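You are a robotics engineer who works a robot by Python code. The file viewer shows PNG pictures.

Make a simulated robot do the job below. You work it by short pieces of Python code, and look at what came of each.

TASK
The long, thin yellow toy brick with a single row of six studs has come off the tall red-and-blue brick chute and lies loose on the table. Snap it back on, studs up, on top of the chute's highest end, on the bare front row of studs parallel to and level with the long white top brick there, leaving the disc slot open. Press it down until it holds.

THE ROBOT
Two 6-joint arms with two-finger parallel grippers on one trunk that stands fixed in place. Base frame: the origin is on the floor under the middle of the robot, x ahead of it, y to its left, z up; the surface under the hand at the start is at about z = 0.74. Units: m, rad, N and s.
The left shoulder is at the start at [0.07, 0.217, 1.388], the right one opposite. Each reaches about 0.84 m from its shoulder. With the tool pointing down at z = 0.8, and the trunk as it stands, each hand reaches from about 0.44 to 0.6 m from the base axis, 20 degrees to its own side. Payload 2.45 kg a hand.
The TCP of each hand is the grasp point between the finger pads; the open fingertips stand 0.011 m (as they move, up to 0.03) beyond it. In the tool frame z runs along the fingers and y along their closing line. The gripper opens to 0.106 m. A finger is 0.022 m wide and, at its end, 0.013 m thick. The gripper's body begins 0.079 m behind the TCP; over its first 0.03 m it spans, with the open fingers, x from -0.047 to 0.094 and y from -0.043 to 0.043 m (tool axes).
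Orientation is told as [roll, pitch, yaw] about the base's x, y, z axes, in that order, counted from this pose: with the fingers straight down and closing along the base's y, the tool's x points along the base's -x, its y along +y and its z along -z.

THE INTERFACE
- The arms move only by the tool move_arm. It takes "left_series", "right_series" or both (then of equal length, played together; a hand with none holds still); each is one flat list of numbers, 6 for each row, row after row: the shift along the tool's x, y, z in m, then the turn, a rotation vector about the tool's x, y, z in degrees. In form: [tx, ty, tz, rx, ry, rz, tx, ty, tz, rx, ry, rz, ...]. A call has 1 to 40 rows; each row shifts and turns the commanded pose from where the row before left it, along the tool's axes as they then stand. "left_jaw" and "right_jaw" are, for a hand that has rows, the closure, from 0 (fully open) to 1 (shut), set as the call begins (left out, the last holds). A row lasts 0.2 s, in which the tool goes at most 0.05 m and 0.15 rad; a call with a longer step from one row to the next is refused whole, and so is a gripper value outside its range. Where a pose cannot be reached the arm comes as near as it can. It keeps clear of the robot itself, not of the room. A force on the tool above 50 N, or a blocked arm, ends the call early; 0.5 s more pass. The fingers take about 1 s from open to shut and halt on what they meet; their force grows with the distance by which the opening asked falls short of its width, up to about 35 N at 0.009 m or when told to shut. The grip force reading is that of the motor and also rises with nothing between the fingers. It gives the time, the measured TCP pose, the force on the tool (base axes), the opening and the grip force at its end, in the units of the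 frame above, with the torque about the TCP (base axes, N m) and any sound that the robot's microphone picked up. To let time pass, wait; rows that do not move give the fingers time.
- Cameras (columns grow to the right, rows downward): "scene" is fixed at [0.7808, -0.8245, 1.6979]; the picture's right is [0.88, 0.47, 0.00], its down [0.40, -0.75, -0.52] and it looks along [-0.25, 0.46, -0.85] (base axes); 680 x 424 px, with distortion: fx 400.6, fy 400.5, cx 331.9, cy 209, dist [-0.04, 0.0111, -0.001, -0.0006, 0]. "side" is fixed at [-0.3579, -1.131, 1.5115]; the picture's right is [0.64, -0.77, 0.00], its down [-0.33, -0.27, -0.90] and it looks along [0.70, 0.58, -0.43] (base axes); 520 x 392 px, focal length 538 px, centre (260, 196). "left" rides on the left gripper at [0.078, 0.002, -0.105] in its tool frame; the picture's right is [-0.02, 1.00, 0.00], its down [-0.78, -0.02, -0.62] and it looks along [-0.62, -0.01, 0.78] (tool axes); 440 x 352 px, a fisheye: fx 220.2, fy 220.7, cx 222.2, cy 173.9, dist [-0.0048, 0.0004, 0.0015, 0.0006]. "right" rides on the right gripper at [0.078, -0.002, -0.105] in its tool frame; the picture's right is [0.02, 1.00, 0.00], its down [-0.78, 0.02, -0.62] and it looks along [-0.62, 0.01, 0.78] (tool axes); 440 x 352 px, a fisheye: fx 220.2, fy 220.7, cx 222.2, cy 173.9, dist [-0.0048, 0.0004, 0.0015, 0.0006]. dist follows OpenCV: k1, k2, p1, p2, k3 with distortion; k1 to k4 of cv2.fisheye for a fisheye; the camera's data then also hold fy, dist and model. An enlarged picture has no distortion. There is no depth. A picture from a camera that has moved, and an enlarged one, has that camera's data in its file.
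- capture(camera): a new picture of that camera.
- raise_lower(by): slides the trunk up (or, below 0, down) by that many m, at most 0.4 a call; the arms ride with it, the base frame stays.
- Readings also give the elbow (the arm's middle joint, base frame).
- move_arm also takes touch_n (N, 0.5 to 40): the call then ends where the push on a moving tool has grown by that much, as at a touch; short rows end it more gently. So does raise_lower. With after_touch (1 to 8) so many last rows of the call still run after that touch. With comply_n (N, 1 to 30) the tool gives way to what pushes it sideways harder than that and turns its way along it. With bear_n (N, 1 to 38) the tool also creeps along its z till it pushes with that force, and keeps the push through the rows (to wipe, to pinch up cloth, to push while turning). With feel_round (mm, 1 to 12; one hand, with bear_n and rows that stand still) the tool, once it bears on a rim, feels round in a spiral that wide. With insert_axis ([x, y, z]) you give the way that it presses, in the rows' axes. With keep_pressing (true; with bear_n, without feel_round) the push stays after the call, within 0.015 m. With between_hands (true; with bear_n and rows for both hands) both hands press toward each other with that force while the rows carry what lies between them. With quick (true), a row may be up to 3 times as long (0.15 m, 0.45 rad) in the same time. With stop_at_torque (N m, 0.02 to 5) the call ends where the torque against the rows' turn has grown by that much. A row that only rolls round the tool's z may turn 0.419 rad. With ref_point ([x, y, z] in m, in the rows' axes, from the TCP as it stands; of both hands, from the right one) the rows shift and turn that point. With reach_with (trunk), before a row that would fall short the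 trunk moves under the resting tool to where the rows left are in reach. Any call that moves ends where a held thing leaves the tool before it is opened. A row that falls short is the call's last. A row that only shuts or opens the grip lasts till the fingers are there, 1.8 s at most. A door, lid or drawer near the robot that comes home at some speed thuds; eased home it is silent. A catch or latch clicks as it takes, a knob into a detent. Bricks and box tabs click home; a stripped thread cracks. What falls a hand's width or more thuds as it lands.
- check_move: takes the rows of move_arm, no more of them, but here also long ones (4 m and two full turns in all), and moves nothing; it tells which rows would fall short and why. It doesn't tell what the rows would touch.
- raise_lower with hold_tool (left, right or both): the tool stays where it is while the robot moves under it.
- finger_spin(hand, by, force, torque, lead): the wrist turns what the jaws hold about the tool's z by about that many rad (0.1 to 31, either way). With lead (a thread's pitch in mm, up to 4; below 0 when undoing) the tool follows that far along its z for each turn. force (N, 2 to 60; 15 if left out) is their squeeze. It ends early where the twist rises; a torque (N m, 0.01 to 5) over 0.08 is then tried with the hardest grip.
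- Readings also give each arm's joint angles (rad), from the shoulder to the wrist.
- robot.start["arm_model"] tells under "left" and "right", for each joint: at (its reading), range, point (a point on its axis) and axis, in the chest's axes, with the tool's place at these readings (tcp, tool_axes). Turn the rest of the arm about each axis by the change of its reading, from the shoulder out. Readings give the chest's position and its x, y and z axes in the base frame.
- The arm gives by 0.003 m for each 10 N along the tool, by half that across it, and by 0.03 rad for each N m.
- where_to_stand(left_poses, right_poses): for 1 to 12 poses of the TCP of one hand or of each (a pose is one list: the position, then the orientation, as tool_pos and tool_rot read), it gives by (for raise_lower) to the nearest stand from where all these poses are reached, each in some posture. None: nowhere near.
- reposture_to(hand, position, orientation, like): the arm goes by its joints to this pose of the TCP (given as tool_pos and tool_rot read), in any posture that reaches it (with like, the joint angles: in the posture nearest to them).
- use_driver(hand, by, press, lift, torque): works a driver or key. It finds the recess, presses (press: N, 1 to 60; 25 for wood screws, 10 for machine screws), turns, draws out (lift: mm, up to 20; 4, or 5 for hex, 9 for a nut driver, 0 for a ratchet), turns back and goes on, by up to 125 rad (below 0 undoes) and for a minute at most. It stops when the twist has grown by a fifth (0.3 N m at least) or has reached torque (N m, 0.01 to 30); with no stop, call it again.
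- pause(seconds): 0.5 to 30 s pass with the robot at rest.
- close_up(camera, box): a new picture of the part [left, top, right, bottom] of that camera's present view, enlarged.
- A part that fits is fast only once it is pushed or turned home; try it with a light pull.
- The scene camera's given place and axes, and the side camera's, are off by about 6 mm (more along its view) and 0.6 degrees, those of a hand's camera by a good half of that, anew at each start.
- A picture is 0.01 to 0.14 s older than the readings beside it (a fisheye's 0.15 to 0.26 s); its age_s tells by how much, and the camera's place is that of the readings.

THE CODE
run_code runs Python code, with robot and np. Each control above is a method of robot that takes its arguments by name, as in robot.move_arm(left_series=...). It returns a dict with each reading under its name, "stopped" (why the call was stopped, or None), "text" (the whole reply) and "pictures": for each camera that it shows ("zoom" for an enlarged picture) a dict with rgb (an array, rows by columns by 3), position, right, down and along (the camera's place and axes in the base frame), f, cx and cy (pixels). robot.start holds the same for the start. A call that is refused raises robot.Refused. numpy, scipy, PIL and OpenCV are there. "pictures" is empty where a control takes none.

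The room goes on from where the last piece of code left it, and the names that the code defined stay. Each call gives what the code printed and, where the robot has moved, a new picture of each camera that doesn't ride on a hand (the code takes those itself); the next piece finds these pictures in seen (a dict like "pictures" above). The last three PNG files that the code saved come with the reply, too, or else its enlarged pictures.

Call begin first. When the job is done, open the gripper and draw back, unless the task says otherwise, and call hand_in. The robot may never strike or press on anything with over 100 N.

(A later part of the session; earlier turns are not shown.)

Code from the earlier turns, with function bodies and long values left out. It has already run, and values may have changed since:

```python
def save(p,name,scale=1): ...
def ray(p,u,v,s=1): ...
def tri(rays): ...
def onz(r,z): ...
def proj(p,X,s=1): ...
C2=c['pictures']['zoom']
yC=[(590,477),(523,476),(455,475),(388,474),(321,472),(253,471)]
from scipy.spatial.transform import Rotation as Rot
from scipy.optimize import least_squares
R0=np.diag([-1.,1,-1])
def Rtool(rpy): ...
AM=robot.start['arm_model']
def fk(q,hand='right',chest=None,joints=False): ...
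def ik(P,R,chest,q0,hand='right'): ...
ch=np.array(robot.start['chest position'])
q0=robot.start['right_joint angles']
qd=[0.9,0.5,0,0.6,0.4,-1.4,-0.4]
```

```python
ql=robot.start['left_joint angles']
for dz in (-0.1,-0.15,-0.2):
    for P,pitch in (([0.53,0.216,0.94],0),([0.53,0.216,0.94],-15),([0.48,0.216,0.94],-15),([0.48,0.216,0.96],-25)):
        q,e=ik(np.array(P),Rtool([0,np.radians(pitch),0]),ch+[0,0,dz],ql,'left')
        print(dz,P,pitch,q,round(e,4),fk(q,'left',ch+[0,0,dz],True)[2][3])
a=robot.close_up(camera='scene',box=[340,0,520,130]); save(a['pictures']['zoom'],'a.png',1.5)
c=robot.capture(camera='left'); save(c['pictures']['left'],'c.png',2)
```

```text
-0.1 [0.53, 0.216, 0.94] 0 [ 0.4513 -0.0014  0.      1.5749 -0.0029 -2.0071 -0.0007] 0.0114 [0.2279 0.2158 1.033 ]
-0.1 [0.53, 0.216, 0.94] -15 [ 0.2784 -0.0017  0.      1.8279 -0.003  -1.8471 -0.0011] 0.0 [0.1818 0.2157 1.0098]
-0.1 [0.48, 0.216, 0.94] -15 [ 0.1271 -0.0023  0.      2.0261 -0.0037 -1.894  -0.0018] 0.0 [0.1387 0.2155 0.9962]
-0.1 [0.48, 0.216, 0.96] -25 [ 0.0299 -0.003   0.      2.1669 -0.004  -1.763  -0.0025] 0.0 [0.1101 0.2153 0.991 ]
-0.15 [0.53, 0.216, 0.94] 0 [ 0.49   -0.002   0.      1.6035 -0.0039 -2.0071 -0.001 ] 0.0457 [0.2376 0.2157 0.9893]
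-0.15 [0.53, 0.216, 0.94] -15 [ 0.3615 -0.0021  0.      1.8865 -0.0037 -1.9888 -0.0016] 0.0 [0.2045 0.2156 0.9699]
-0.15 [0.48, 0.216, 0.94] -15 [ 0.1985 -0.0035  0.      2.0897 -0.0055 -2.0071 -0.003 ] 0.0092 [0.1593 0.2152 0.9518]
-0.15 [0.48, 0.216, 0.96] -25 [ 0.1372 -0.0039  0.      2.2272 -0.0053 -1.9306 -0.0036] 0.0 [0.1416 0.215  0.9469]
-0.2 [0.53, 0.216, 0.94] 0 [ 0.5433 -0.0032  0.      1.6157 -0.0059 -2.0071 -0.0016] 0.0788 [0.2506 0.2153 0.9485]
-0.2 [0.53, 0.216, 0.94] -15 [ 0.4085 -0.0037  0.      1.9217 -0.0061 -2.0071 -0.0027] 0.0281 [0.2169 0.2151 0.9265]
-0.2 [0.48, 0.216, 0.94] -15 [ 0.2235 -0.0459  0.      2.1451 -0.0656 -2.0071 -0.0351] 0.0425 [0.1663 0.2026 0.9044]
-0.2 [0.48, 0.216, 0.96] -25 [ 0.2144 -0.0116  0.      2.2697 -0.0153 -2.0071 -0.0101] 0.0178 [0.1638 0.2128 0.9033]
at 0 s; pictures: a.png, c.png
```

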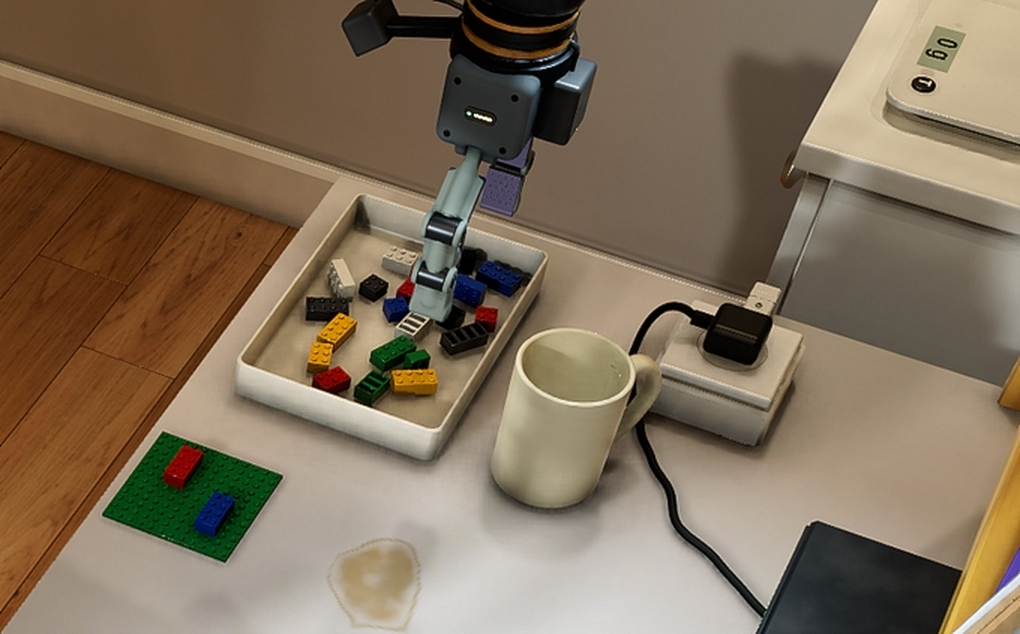

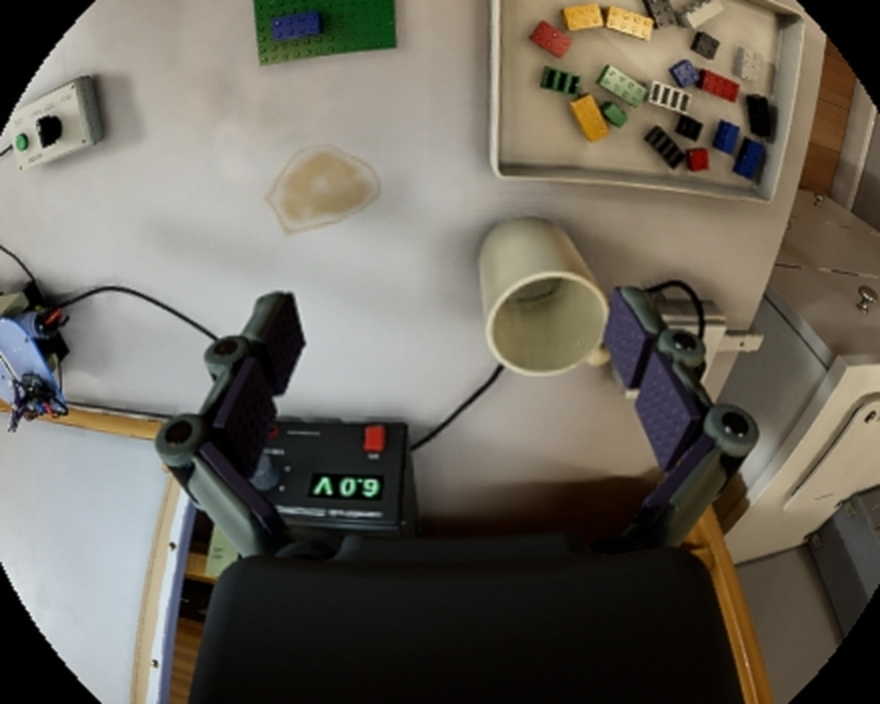

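```python
S=dict(robot.start)
def upd(r,show=True,hand='right'):
    global S
    if 'right_tool_pos' in r: S=r
    if show:
        print('t',r.get('time_s'),'stop:',r['stopped'],'| pos',r.get(hand+'_tool_pos'),'rot',r.get(hand+'_tool_rot'),'F',r.get(hand+'_contact_force'),'T',r.get(hand+'_ft_torque'),'w',r.get(hand+'_grip_width'),'gf',r.get(hand+'_grip_force'))
        ex=[l for l in r['text'].split('\n') if not any(l.startswith(k) for k in ('time_s','left_','right_','trunk travel','chest '))]
        if ex: print('   ',ex)
    return r
def pose(hand='right'):
    return np.array(S[hand+'_tool_pos']),Rtool(S[hand+'_tool_rot'])
def rows_to(P,R,hand='right',step=0.03,astep=0.1,frm=None):
    p,r=pose(hand) if frm is None else frm
    if R is None: R=r
    P=np.array(P,float); rv=Rot.from_matrix(r.T@R).as_rotvec()
    n=int(max(1,np.ceil(np.linalg.norm(P-p)/step),np.ceil(np.linalg.norm(rv)/astep)))
    rows=[];cur=r
    for i in range(n):
        rows+=list(cur.T@(P-p)/n)+list(np.degrees(rv/n)); cur=cur@Rot.from_rotvec(rv/n).as_matrix()
    return [float(x) for x in rows]
def goto(P,R=None,hand='right',step=0.03,astep=0.1,jaw=None,show=True,**kw):
    a={hand+'_series':rows_to(P,R,hand,step,astep)}
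    if jaw is not None: a[hand+'_jaw']=jaw
    return upd(robot.move_arm(**a,**kw),show,hand)
rows=rows_to([0.53,0.216,1.09],Rtool([0,np.radians(-35),0]),'left')
print(robot.check_move(left_series=rows)['text'])
print(ik(np.array([0.53,0.216,1.09]),Rtool([0,np.radians(-35),0]),ch,ql,'left'))
r=goto([0.53,0.216,1.09],Rtool([0,np.radians(-35),0]),'left'); print(r['text'])
RL=Rtool([0,np.radians(-8),0])
for P in ([0.42,-0.43,1.02],[0.45,-0.43,1.02],[0.45,-0.42,1.0]):
    print(ik(np.array(P),RL,ch,qd))
```

```text
every row is in reach
(array([ 0.1038, -0.0028,  0.    ,  2.1198, -0.0035, -1.6152, -0.0023]), np.float64(1.0670669291043194e-10))
t 2.8 stop: None | pos [0.5284, 0.2181, 1.0911] rot [0.001, -0.608, -0.001] F [-0.4, 0.3, -0.5] T [0.0, 0.03, -0.03] w 0.1057 gf 0.0
    ["left joints allow a turn about the tool's z of: [2.967, -2.967]"]
time_s: 2.8
left_tool_pos: [0.5284, 0.2181, 1.0911]
left_tool_rot: [0.001, -0.608, -0.001]
left_contact_force: [-0.4, 0.3, -0.5]
left_ft_torque: [0.0, 0.03, -0.03]
left_grip_width: 0.1057
left_grip_force: 0.0
left_joint angles: [0.103, 0.017, 0.0, 2.129, 0.017, -1.621, 0.01]
left_elbow: [0.1304, 0.2219, 1.0939]
right_tool_pos: [0.3775, -0.4739, 0.9956]
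right_tool_rot: [0.002, 0.004, 0.0]
right_contact_force: [0.2, -0.3, -0.6]
right_ft_torque: [-0.01, -0.01, -0.01]
right_grip_width: 0.1063
right_grip_force: 0.1
right_joint angles: [-0.476, 1.517, 0.0, 1.791, 1.407, -1.119, 0.244]
right_elbow: [0.0877, -0.5132, 1.3605]
left joints allow a turn about the tool's z of: [2.967, -2.967]
trunk travel left (down, up): [-0.861, 0.079]
chest position: [0.0039, -0.0019, 1.3872]
chest axes: [[1.0, 0.0, -0.0022], [0.0, 1.0, 0.0013], [0.0022, -0.0013, 1.0]]
(array([-0.2316,  1.224 ,  0.    ,  1.8833,  1.1326, -1.3224,  0.3028]), np.float64(4.0539483675209813e-13))
(array([-0.017 ,  0.9626,  0.    ,  1.7795,  0.9479, -1.5375,  0.1712]), np.float64(2.3383320820522295e-11))
(array([-0.0179,  0.8796,  0.    ,  1.7674,  0.867 , -1.5423,  0.1513]), np.float64(5.350010872015169e-13))
at 3 s; pictures: scene, side
```

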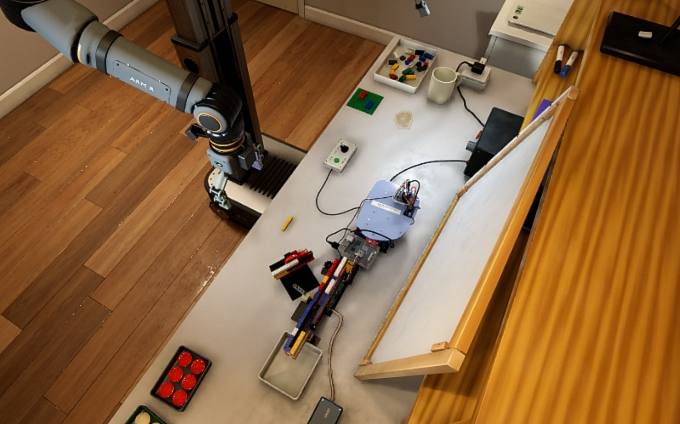

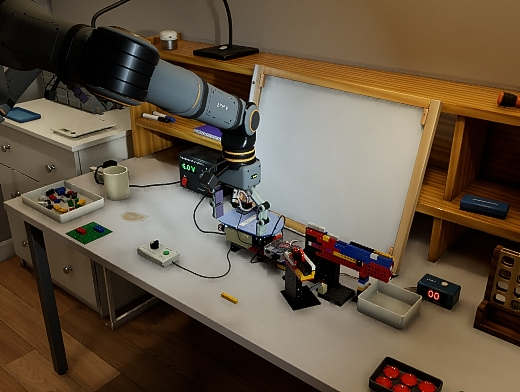

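```python
rows=rows_to([0.41,-0.404,1.0],RL)
print(robot.check_move(right_series=rows)['text'])
r=goto([0.41,-0.404,1.0],RL,step=0.015); print(r['right_joint angles'])
r=upd(robot.raise_lower(by=-0.15)); print(r['text'])
c=robot.capture(camera='right'); save(c['pictures']['right'],'c.png',2)
```

```text
every row is in reach
t 5.3 stop: None | pos [0.4079, -0.4019, 1.0026] rot [-0.002, -0.144, 0.002] F [0.7, 0.7, -0.8] T [-0.04, -0.02, -0.02] w 0.1063 gf 0.1
    ["right joints allow a turn about the tool's z of: [2.618, -3.316]"]
[-0.276, 1.161, 0.0, 1.965, 1.037, -1.332, 0.37]
t 7.9 stop: None | pos [0.4056, -0.4028, 0.8535] rot [0.0, -0.144, 0.002] F [-0.2, 0.0, 0.0] T [0.01, 0.0, 0.0] w 0.1063 gf 0.1
time_s: 7.9
left_tool_pos: [0.5291, 0.2197, 0.9418]
left_tool_rot: [0.0, -0.61, 0.001]
left_contact_force: [0.4, -0.2, -0.6]
left_ft_torque: [-0.04, -0.02, 0.01]
left_grip_width: 0.1057
left_grip_force: 0.1
left_joint angles: [0.103, 0.021, 0.0, 2.131, 0.019, -1.623, 0.012]
left_elbow: [0.1317, 0.2215, 0.9462]
right_tool_pos: [0.4056, -0.4028, 0.8535]
right_tool_rot: [0.0, -0.144, 0.002]
right_contact_force: [-0.2, 0.0, 0.0]
right_ft_torque: [0.01, 0.0, 0.0]
right_grip_width: 0.1063
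right_grip_force: 0.1
right_joint angles: [-0.279, 1.169, 0.0, 1.967, 1.044, -1.326, 0.375]
right_elbow: [0.0689, -0.4918, 1.119]
trunk travel left (down, up): [-0.711, 0.229]
chest position: [0.0024, -0.0018, 1.2379]
chest axes: [[1.0, 0.0, -0.0019], [0.0, 1.0, 0.0009], [0.0019, -0.0009, 1.0]]
at 8 s; pictures: scene, side, c.png
```

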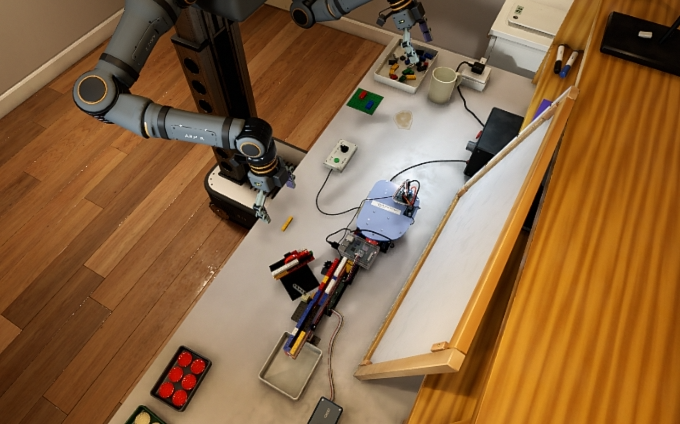

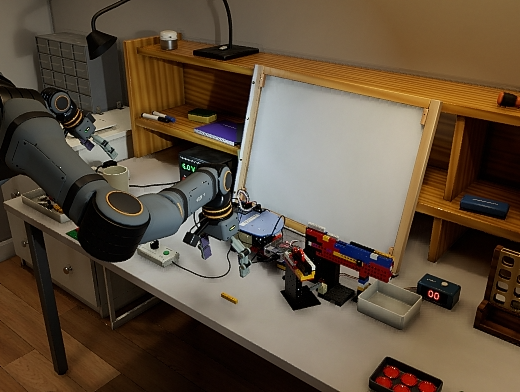

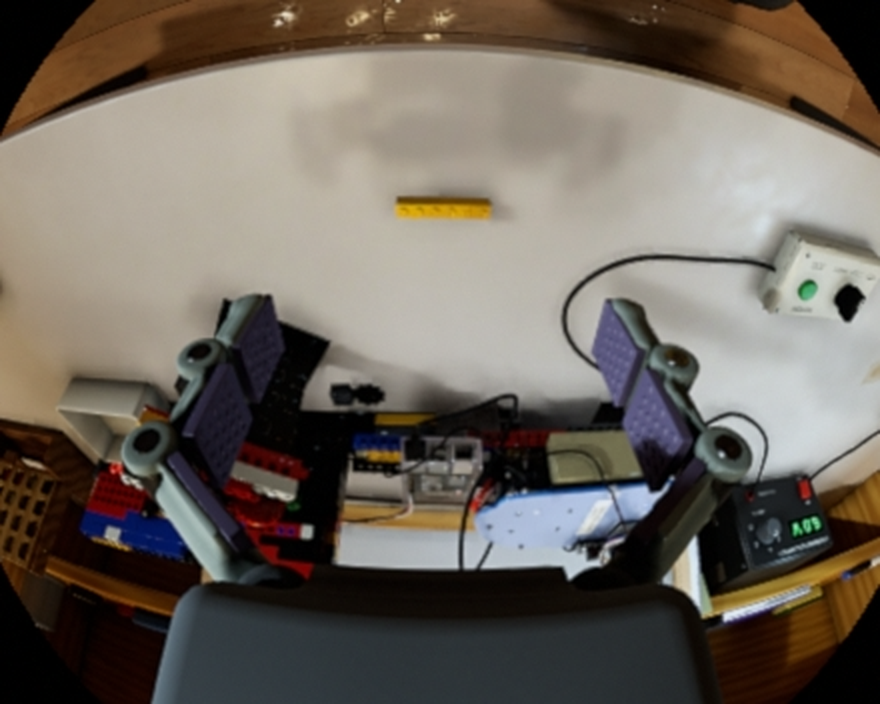

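```python
r=upd(robot.move_arm(right_series=[0]*6,right_jaw=0.55))
r=goto([0.375,-0.404,0.80],RL,step=0.015)
def zoom_at(cam,X,half,name=None,scale=2):
    if cam in('scene','side'):
        p=robot.start['pictures'][cam]; u,v=proj(p,X)
        if cam=='scene':
            x=(u-p['cx'])/p['f'];y=(v-p['cy'])/p['f'];r2=x*x+y*y;k=1-0.04*r2+0.0111*r2*r2;u=p['cx']+p['f']*x*k;v=p['cy']+p['f']*y*k
            box=[u-half*1.6,v-half,u+half*1.6,v+half]
        else: box=[u-half*1.33,v-half,u+half*1.33,v+half]
    z=robot.close_up(camera=cam,box=[float(b) for b in box])['pictures']['zoom']
    if name: save(z,name,scale)
    return z
A3=zoom_at('scene',[0.395,-0.404,0.78],36,'a.png',1.5)
B3=zoom_at('side',[0.395,-0.404,0.78],45,'b.png',2)
C3=robot.close_up(camera='right',box=[140,100,300,260])['pictures']['zoom']; save(C3,'c.png',2)
```

```text
t 8.9 stop: None | pos [0.4062, -0.4012, 0.852] rot [0.001, -0.139, 0.0] F [0.4, -0.4, -0.9] T [0.02, 0.0, -0.04] w 0.0473 gf 0.0
    ["right joints allow a turn about the tool's z of: [2.618, -3.316]"]
t 10.6 stop: None | pos [0.3781, -0.4045, 0.7999] rot [-0.005, -0.142, 0.002] F [0.6, 0.4, 0.3] T [-0.01, 0.03, 0.0] w 0.0473 gf 0.1
    ["right joints allow a turn about the tool's z of: [2.618, -3.316]"]
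at 11 s; pictures: scene, side, a.png, b.png, c.png
```

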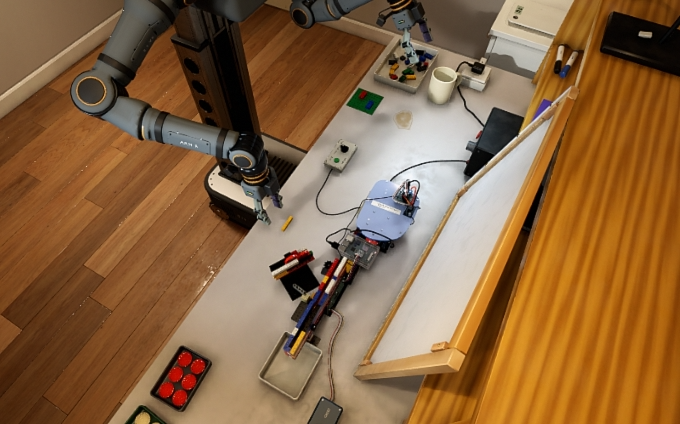

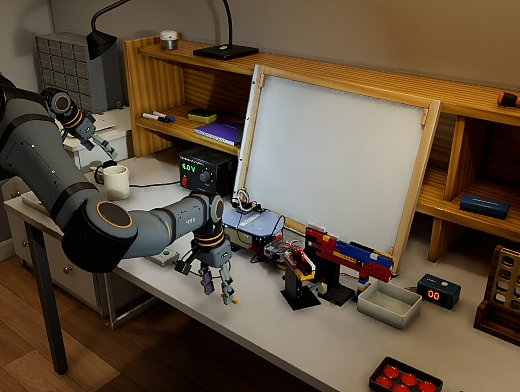

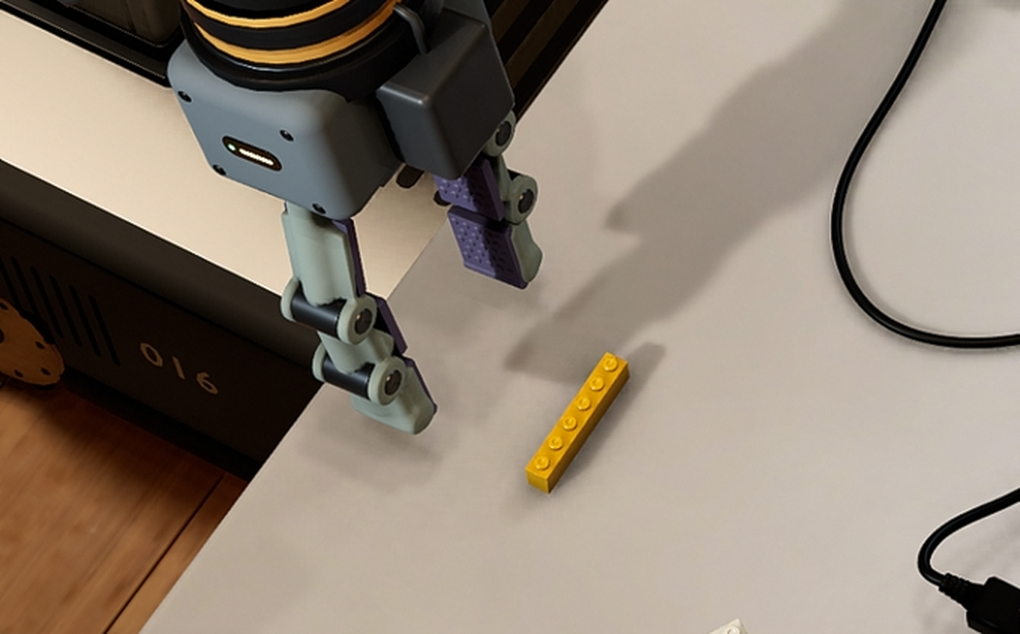

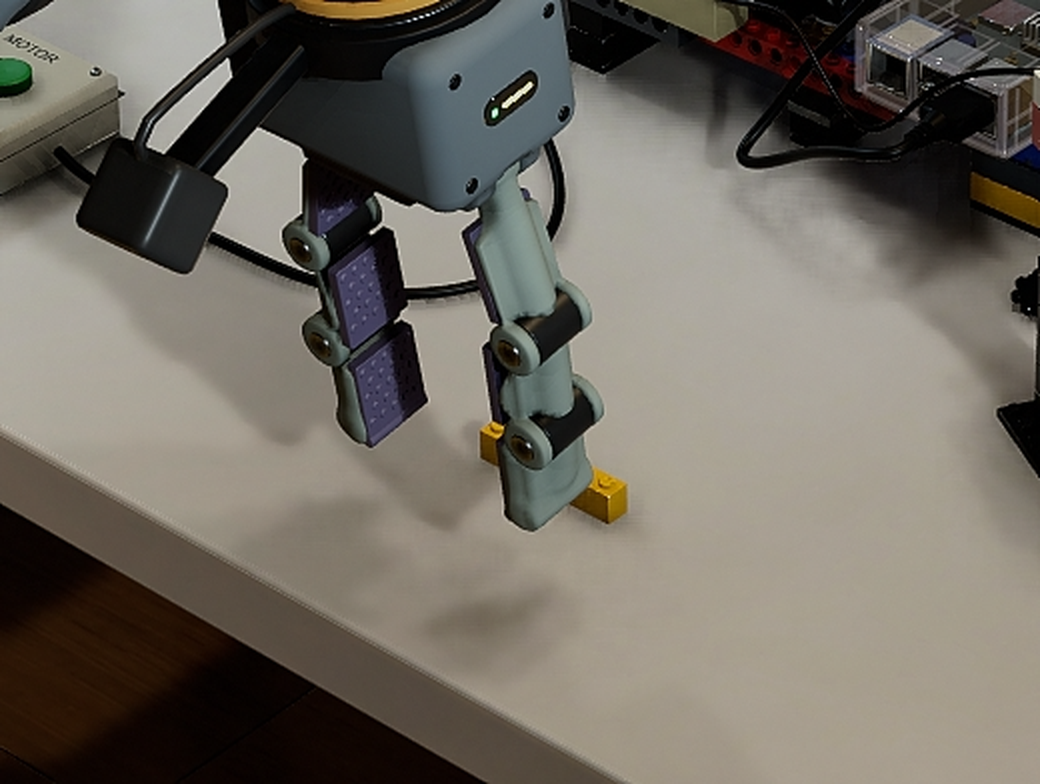

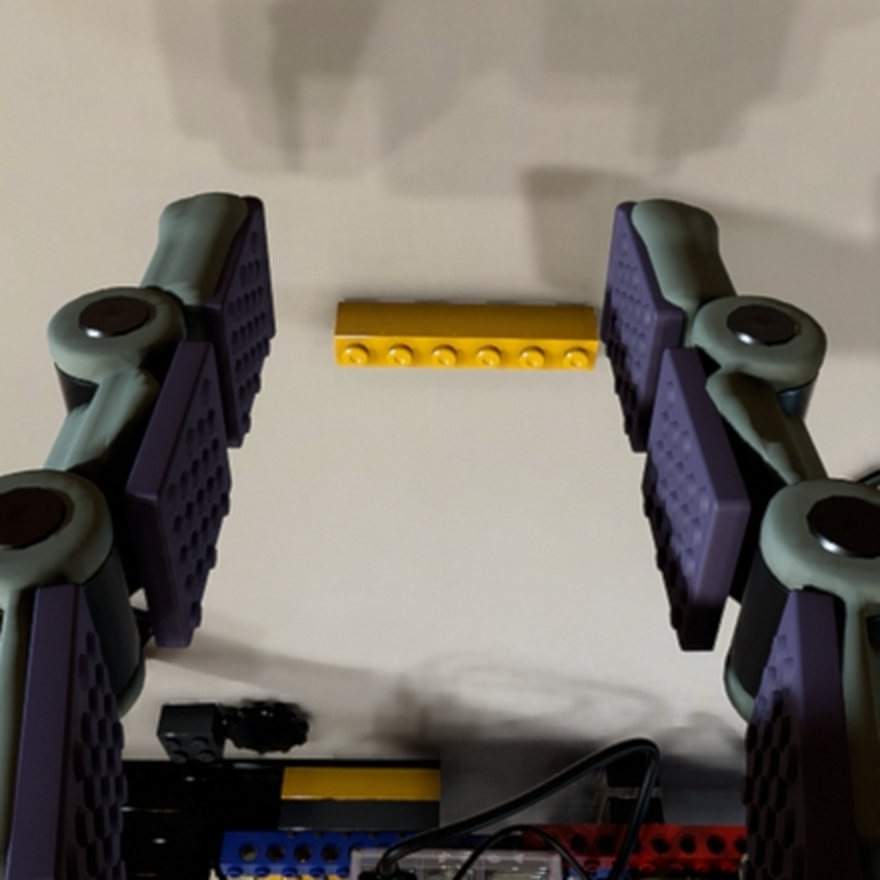

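```python
def shift(d,n=1,hand='right',jaw=None,show=True,**kw):
    p,R=pose(hand); row=list(R.T@np.array(d,float)/n)+[0,0,0]
    a={hand+'_series':[float(x) for x in row]*n}
    if jaw is not None: a[hand+'_jaw']=jaw
    return upd(robot.move_arm(**a,**kw),show,hand)
r=goto([0.378,-0.402,0.782],RL,step=0.01)
r=shift([0,0,-0.03],n=30,touch_n=2.5)
r=upd(robot.pause(seconds=0.6))
B4=zoom_at('side',[0.395,-0.404,0.75],25,'b.png',2)
A4=zoom_at('scene',[0.395,-0.404,0.75],22,'a.png',1.5)
C4=robot.close_up(camera='right',box=[140,100,300,260])['pictures']['zoom']; save(C4,'c.png',2)
```

```text
t 11.6 stop: None | pos [0.3758, -0.4028, 0.7832] rot [0.005, -0.138, 0.0] F [-0.1, -0.7, -0.2] T [0.01, 0.02, -0.01] w 0.0473 gf 0.1
    ["right joints allow a turn about the tool's z of: [2.618, -3.316]"]
t 15.1 stop: stopped in row 15 (right hand): the force on the tool changed by as much as was asked; the commanded pose now lies on the row's line, as far along as the tool got | pos [0.3753, -0.404, 0.7697] rot [0.003, -0.138, 0.002] F [0.9, 0.3, 0.6] T [-0.01, -0.03, 0.02] w 0.0473 gf 0.3
    ["right joints allow a turn about the tool's z of: [2.618, -3.142]", "stopped in row 15 (right hand): the force on the tool changed by as much as was asked; the commanded pose now lies on the row's line, as far along as the tool got"]
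t 15.7 stop: None | pos [0.3751, -0.404, 0.7697] rot [0.003, -0.138, 0.002] F [0.9, 0.3, 1.8] T [-0.05, -0.02, 0.04] w 0.0473 gf 0.0
at 16 s; pictures: scene, side, b.png, a.png, c.png
```

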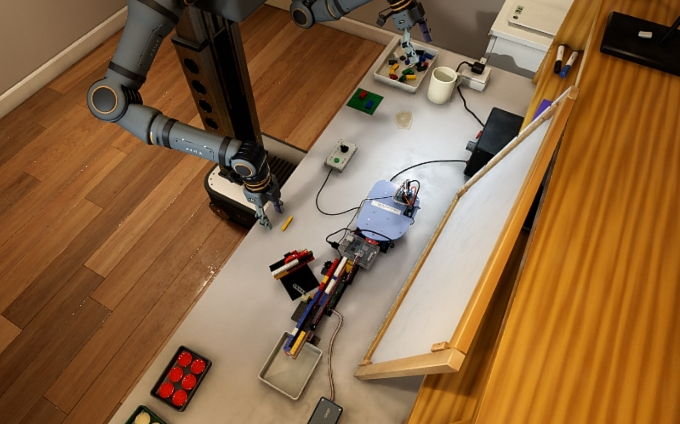

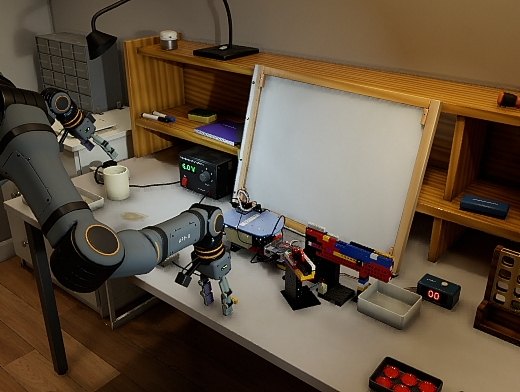

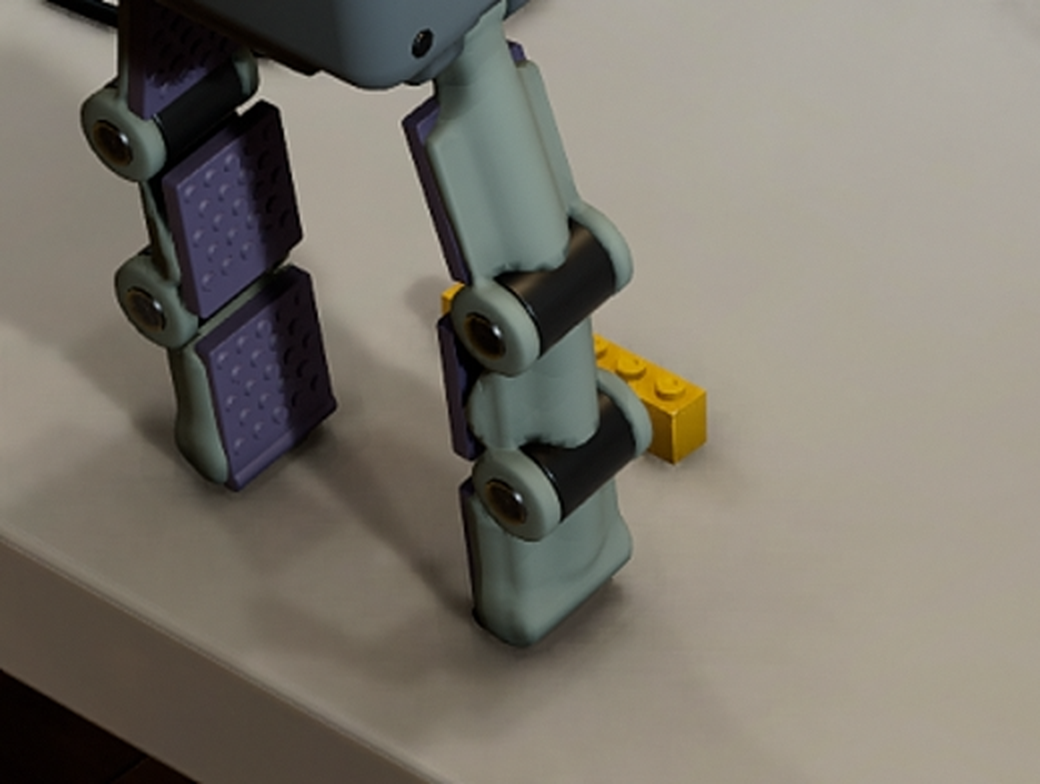

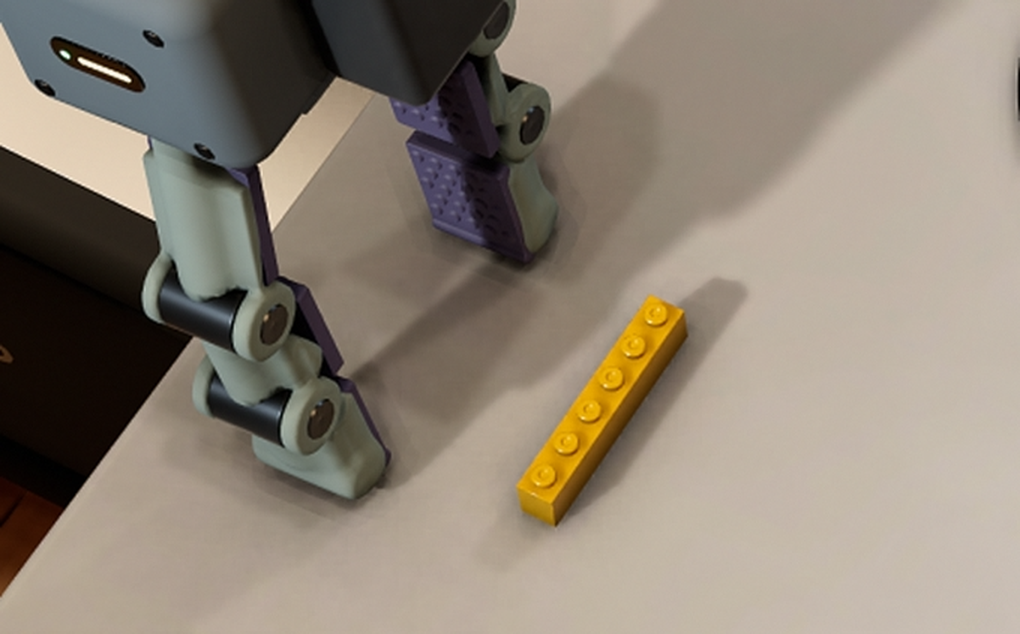

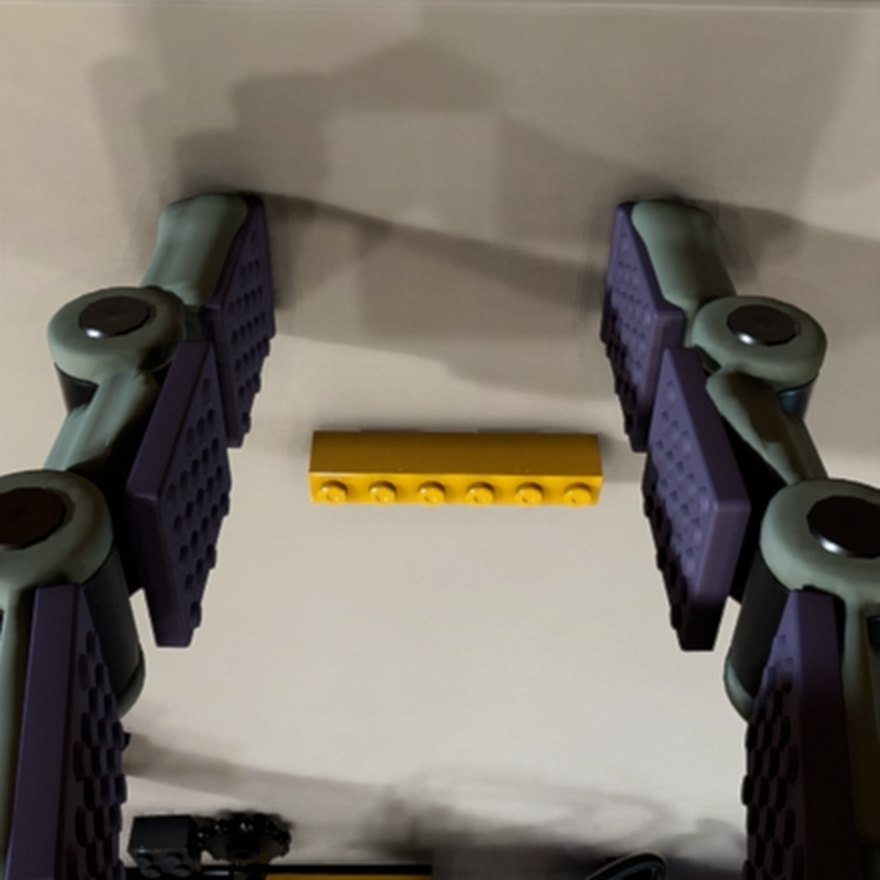

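```python
p,R=pose(); print(p)
for zt in (0.737,0.74,0.743):
    f=[onz(ray(C4,*uv,2),z) for uv,z in (((262,198),zt+0.0005),((617,203),zt+0.0005),((275,335),zt+0.0035),((601,338),zt+0.0035))]
    bb=[onz(ray(C4,*uv,2),zt) for uv in ((313,432),(598,434))]
    bt=[onz(ray(C4,*uv,2),zt+0.0096) for uv in ((309,473),(602,476),(312,503),(597,506))]
    print(zt,'fingers',np.array(f),'\nbottom',np.array(bb),'\ntop',np.array(bt))
zt=0.7375
f=[onz(ray(A4,*uv,1.5),z) for uv,z in (((531,262),zt+0.0035),((390,462),zt+0.0035),((433,226),zt+0.0005))]
st=[onz(ray(A4,*uv,1.5),zt+0.0113) for uv in ((656,313),(543,475))]
print(np.array(f),np.array(st))
# two-view hand cam triangulation of studs
s3=[(577,358),(533,357),(488,357),(444,356),(400,355),(356,355)]
s4=[(579,496),(530,495),(481,494),(431,494),(382,493),(333,493)]
for a,b,c in zip(yC,s3,s4): print(*tri([ray(C2,*a,2),ray(C3,*b,2),ray(C4,*c,2)]))
```

```text
[ 0.3751 -0.404   0.7697]
0.737 fingers [[ 0.3751 -0.4303  0.7375]
 [ 0.3748 -0.3807  0.7375]
 [ 0.3984 -0.4304  0.7405]
 [ 0.3978 -0.3804  0.7405]] 
bottom [[ 0.4243 -0.4267  0.737 ]
 [ 0.4236 -0.3775  0.737 ]] 
top [[ 0.4238 -0.4265  0.7466]
 [ 0.4235 -0.3777  0.7466]
 [ 0.4318 -0.4266  0.7466]
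 [ 0.4315 -0.3776  0.7466]]
0.74 fingers [[ 0.373  -0.4298  0.7405]
 [ 0.3727 -0.3812  0.7405]
 [ 0.3956 -0.4298  0.7435]
 [ 0.3951 -0.381   0.7435]] 
bottom [[ 0.421  -0.4262  0.74  ]
 [ 0.4203 -0.3782  0.74  ]] 
top [[ 0.4203 -0.426   0.7496]
 [ 0.4199 -0.3784  0.7496]
 [ 0.428  -0.426   0.7496]
 [ 0.4277 -0.3783  0.7496]]
0.743 fingers [[ 0.3708 -0.4292  0.7435]
 [ 0.3705 -0.3818  0.7435]
 [ 0.3928 -0.4292  0.7465]
 [ 0.3923 -0.3816  0.7465]] 
bottom [[ 0.4176 -0.4257  0.743 ]
 [ 0.417  -0.3788  0.743 ]] 
top [[ 0.4167 -0.4254  0.7526]
 [ 0.4163 -0.3792  0.7526]
 [ 0.4242 -0.4255  0.7526]
 [ 0.4239 -0.3791  0.7526]]
[[ 0.3881 -0.3875  0.741 ]
 [ 0.388  -0.4376  0.741 ]
 [ 0.3658 -0.3883  0.738 ]] [[ 0.4183 -0.3894  0.7488]
 [ 0.418  -0.4295  0.7488]]
[ 0.4237 -0.3835  0.7499] [0.0017, 0.0003, 0.0018]
[ 0.4239 -0.3914  0.7497] [0.0017, 0.0002, 0.0017]
[ 0.4242 -0.3995  0.7495] [0.0016, 0.0001, 0.0017]
[ 0.4242 -0.4076  0.7495] [0.0016, 0.0002, 0.0016]
[ 0.4243 -0.4156  0.7494] [0.0015, 0.0002, 0.0015]
[ 0.4244 -0.4237  0.7494] [0.0016, 0.0002, 0.0015]
at 16 s; pictures: none, as the robot has not moved
```

```python
def fine(P,R,tol=0.0005,atol=0.004,n=4,gain=0.8):
    for i in range(n):
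        p,r=pose(); e=np.array(P)-p; a=Rot.from_matrix(r.T@R).as_rotvec()
        if np.linalg.norm(e)<tol and np.linalg.norm(a)<atol: break
        row=list(r.T@e*gain)+list(np.degrees(a)*gain)
        upd(robot.move_arm(right_series=[float(x) for x in row]+[0]*6),False)
    p,r=pose(); print('fine',i,p,S['right_tool_rot'],'err',np.array(P)-p,'F',S['right_contact_force'])
r=shift([0,0,0.025],n=3)
r=goto([0.4126,-0.4008,0.795],RL,step=0.012,jaw=0.43)
fine([0.4126,-0.4008,0.795],RL)
C5=robot.close_up(camera='right',box=[140,100,300,260])['pictures']['zoom']; save(C5,'c.png',2)
A4=zoom_at('scene',[0.415,-0.404,0.75],22,'a.png',1.5)
```

```text
t 17.0 stop: None | pos [0.3759, -0.4024, 0.7939] rot [0.003, -0.138, 0.0] F [0.9, -0.4, -0.5] T [-0.03, 0.01, 0.04] w 0.0473 gf 0.1
    ["right joints allow a turn about the tool's z of: [2.618, -3.316]"]
t 18.5 stop: None | pos [0.4126, -0.4027, 0.7973] rot [0.0, -0.139, 0.0] F [0.7, 0.2, -0.2] T [0.0, 0.0, -0.01] w 0.0604 gf 0.0
    ["right joints allow a turn about the tool's z of: [2.793, -3.142]"]
fine 3 [ 0.4115 -0.4019  0.7943] [0.003, -0.144, 0.001] err [0.0011 0.0011 0.0007] F [0.3, -0.5, -0.7]
at 21 s; pictures: scene, side, c.png, a.png
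```

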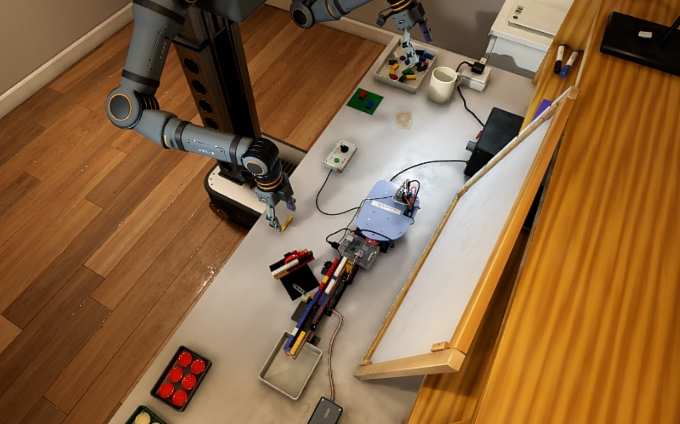

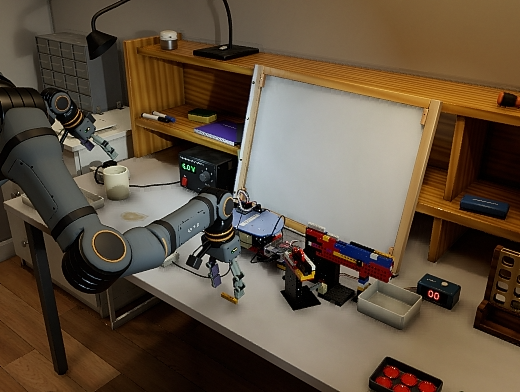

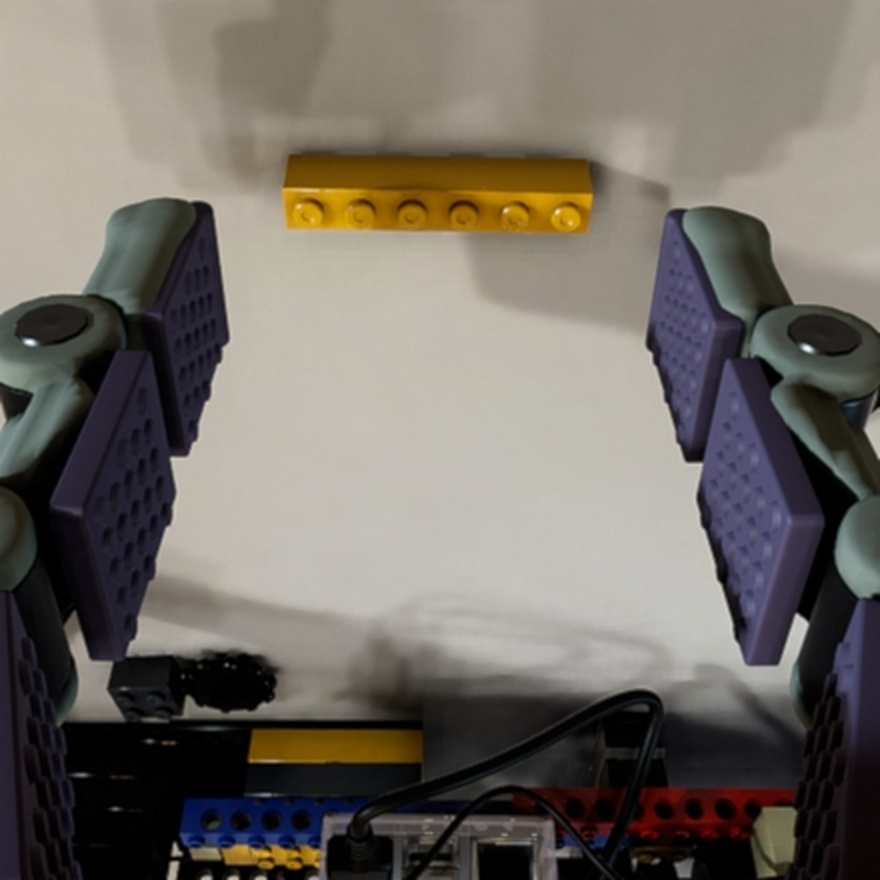

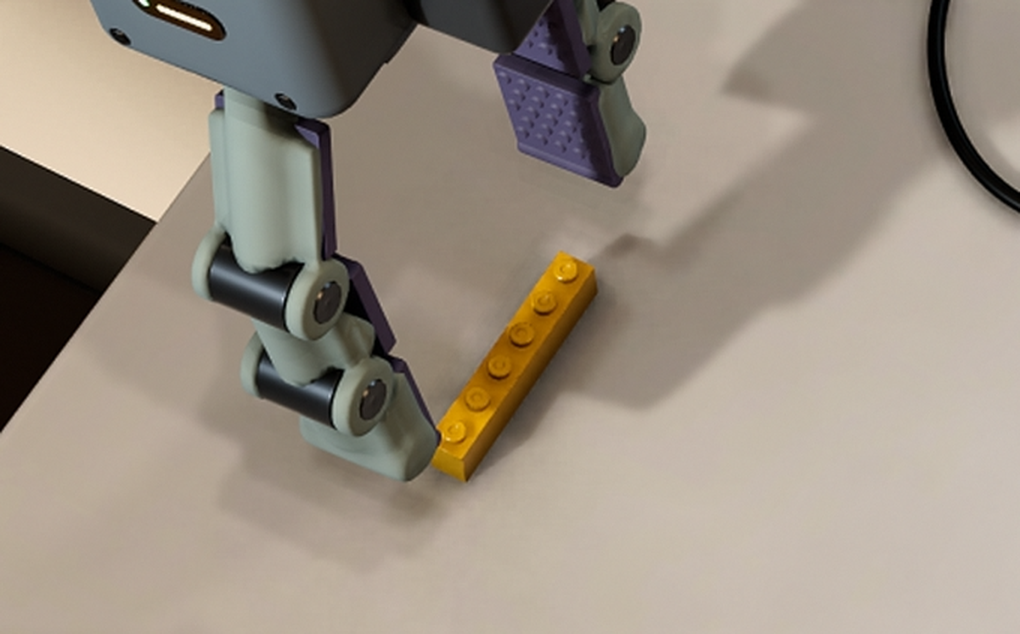

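```python
r=goto([0.4126,-0.4008,0.7722],RL,step=0.004,touch_n=3)
C5=robot.close_up(camera='right',box=[140,100,300,260])['pictures']['zoom']; save(C5,'c.png',2)
A4=zoom_at('scene',[0.415,-0.404,0.75],22,'a.png',1.5)
B4=zoom_at('side',[0.415,-0.404,0.75],25,'b.png',2)
```

```text
t 22.6 stop: None | pos [0.4152, -0.3988, 0.7724] rot [0.003, -0.136, 0.001] F [-0.7, 0.9, 0.8] T [-0.01, 0.0, -0.01] w 0.0604 gf 0.0
    ["right joints allow a turn about the tool's z of: [2.793, -3.142]"]
at 23 s; pictures: scene, side, c.png, a.png, b.png
```

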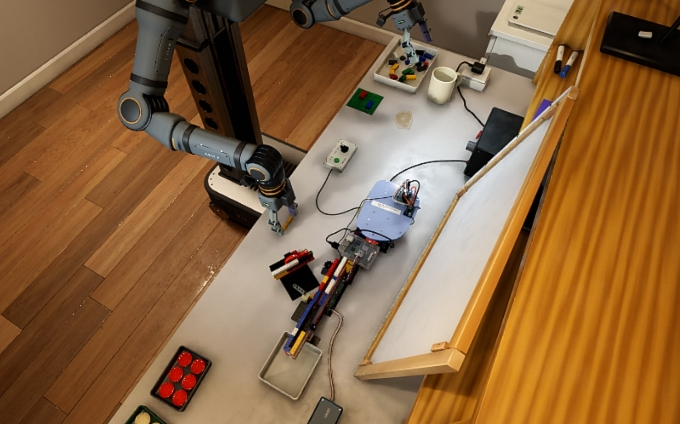

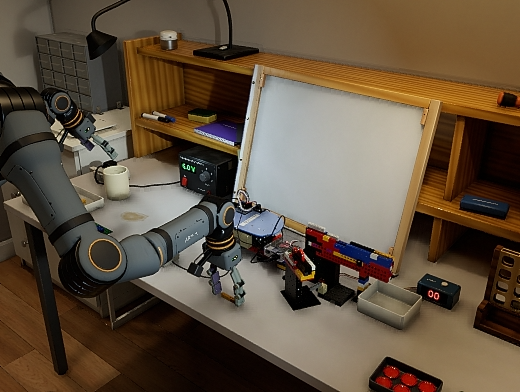

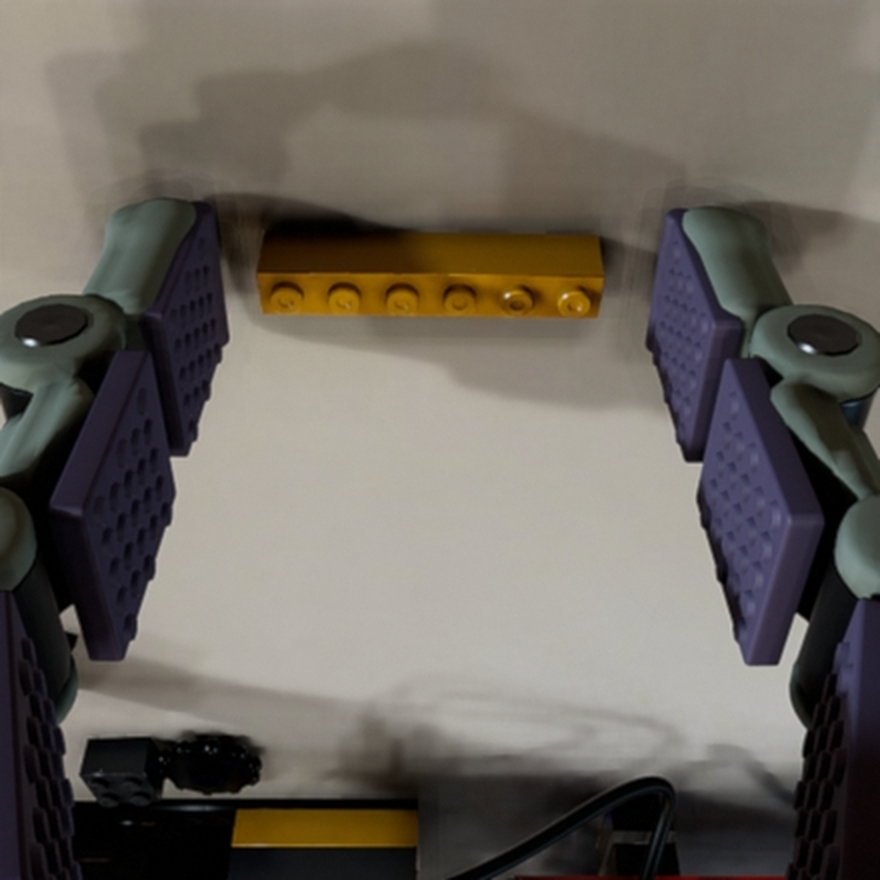

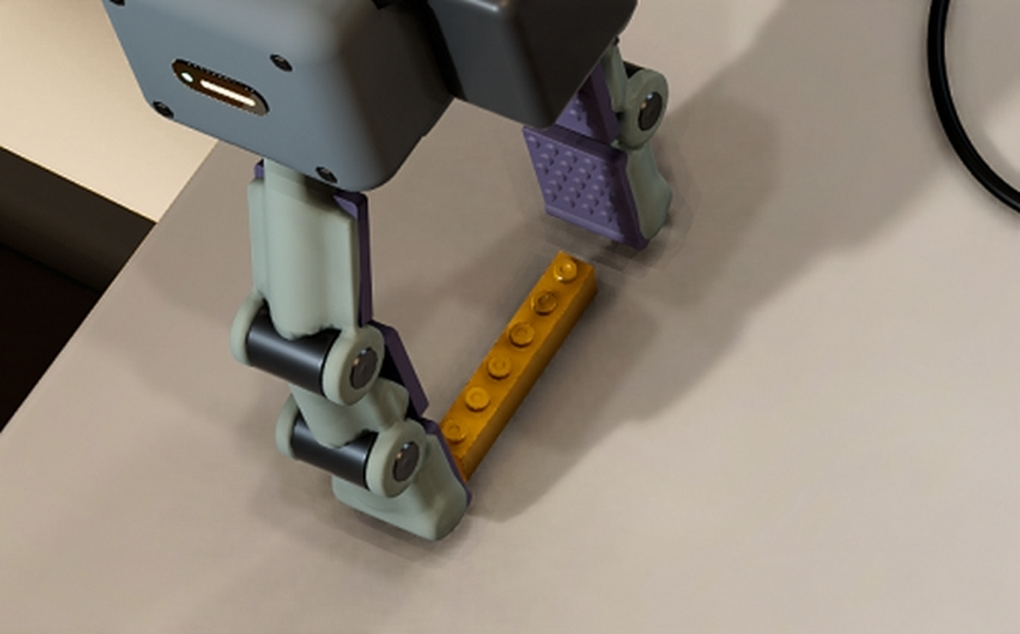

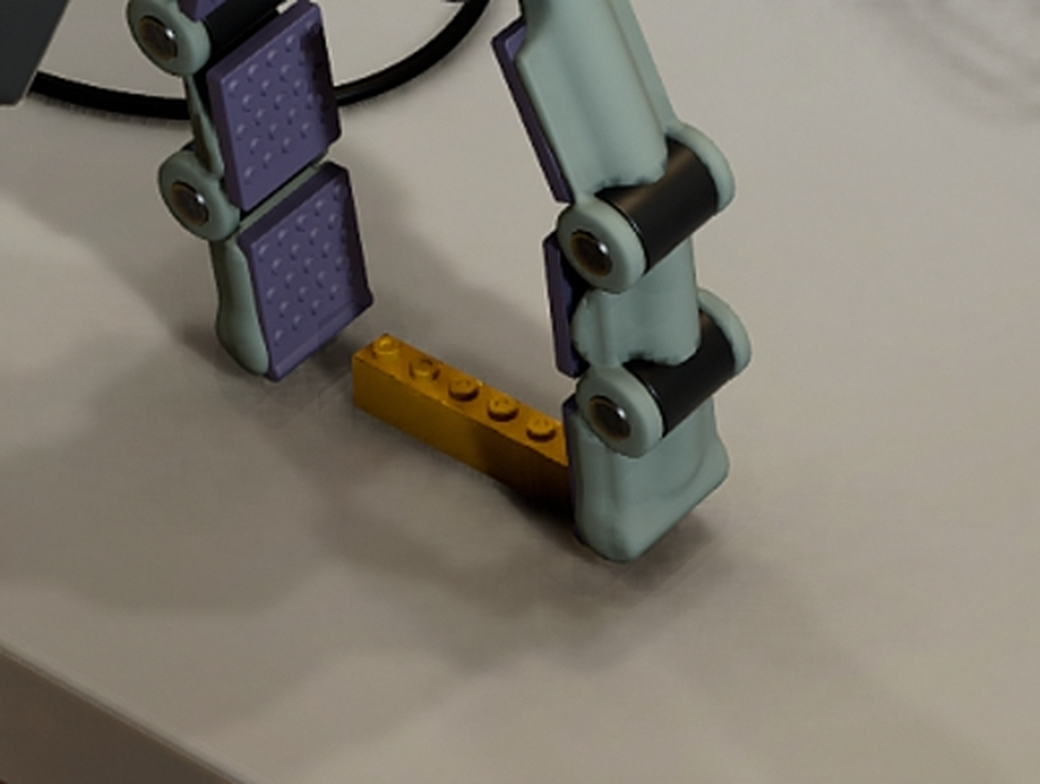

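```python
def pair(p,uv1,uv2,L,s=2):
    # two points at equal height, L apart
    r1,r2=ray(p,*uv1,s),ray(p,*uv2,s); z=r1[0][2]-0.1
    a,b=onz(r1,z),onz(r2,z); k=L/np.linalg.norm(a-b); z=r1[0][2]-0.1*k
    return onz(r1,z),onz(r2,z)
def pr(n,ab): a,b=ab; print(n,(a+b)/2,'yaw',round(float(np.degrees(np.arctan2(-(b-a)[0],(b-a)[1]))),2))
print('touch pic')
pr('near',pair(C4,(262,198),(617,203),0.0486)); pr('far',pair(C4,(275,335),(601,338),0.0486))
pr('ftop',pair(C4,(309,473),(602,476),0.0478)); pr('studs',pair(C4,(333,493),(579,496),0.040))
print('now')
pr('near',pair(C5,(211,204),(669,211),0.0617)); pr('far',pair(C5,(229,339),(647,344),0.0617))
pr('ftop',pair(C5,(258,271),(605,278),0.0478));pr('btop',pair(C5,(262,313),(598,318),0.0478)); pr('studs',pair(C5,(287,301),(574,305),0.040))
f=[onz(ray(A4,*uv,1.5),z) for uv,z in (((643,246),0.7375+0.007),((470,497),0.7375+0.007),((546,210),0.7375+0.004))]
st=[onz(ray(A4,*uv,1.5),0.7375+0.0113) for uv in ((566,269),(477,398))]
print(np.array(f),np.array(st))
```

```text
touch pic
near [ 0.373  -0.4055  0.7403] yaw 0.34
far [ 0.3949 -0.4054  0.744 ] yaw 0.61
ftop [ 0.4208 -0.4022  0.749 ] yaw 0.43
studs [ 0.4226 -0.4021  0.7517] yaw 0.23
now
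near [ 0.4128 -0.4015  0.7441] yaw 0.18
far [ 0.435  -0.4015  0.7468] yaw 0.33
ftop [ 0.4212 -0.4026  0.7481] yaw -0.23
btop [ 0.4284 -0.4028  0.7484] yaw 0.12
studs [ 0.4251 -0.4027  0.7495] yaw 0.2
[[ 0.4269 -0.376   0.7445]
 [ 0.4265 -0.4382  0.7445]
 [ 0.4051 -0.3765  0.7415]] [[ 0.4182 -0.3893  0.7488]
 [ 0.4181 -0.4213  0.7488]]
at 23 s; pictures: none, as the robot has not moved
```

```python
r=shift([-0.0016,-0.0015,0],n=2)
r=upd(robot.move_arm(right_series=[0]*12,right_jaw=0.51))
C5=robot.close_up(camera='right',box=[140,100,300,260])['pictures']['zoom']; save(C5,'b.png',2)
r=upd(robot.move_arm(right_series=[0]*24,right_jaw=0.68))
C6=robot.close_up(camera='right',box=[140,100,300,260])['pictures']['zoom']; save(C6,'c.png',2)
A4=zoom_at('scene',[0.415,-0.404,0.75],22,'a.png',1.5)
```

```text
t 23.5 stop: None | pos [0.413, -0.4017, 0.7723] rot [0.003, -0.136, 0.001] F [0.4, -0.1, -0.1] T [-0.01, -0.01, -0.04] w 0.0604 gf 0.1
    ["right joints allow a turn about the tool's z of: [2.793, -3.142]"]
t 24.2 stop: None | pos [0.4137, -0.3999, 0.7731] rot [-0.005, -0.14, 0.001] F [0.2, 0.8, 0.4] T [0.01, -0.01, 0.01] w 0.0521 gf 0.0
    ["right joints allow a turn about the tool's z of: [2.793, -3.142]"]
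t 26.0 stop: None | pos [0.4135, -0.3998, 0.773] rot [-0.003, -0.138, 0.001] F [0.7, -1.3, 0.7] T [0.0, 0.01, 0.02] w 0.0475 gf 34.9
    ["right joints allow a turn about the tool's z of: [2.793, -3.142]"]
at 26 s; pictures: scene, side, b.png, c.png, a.png
```

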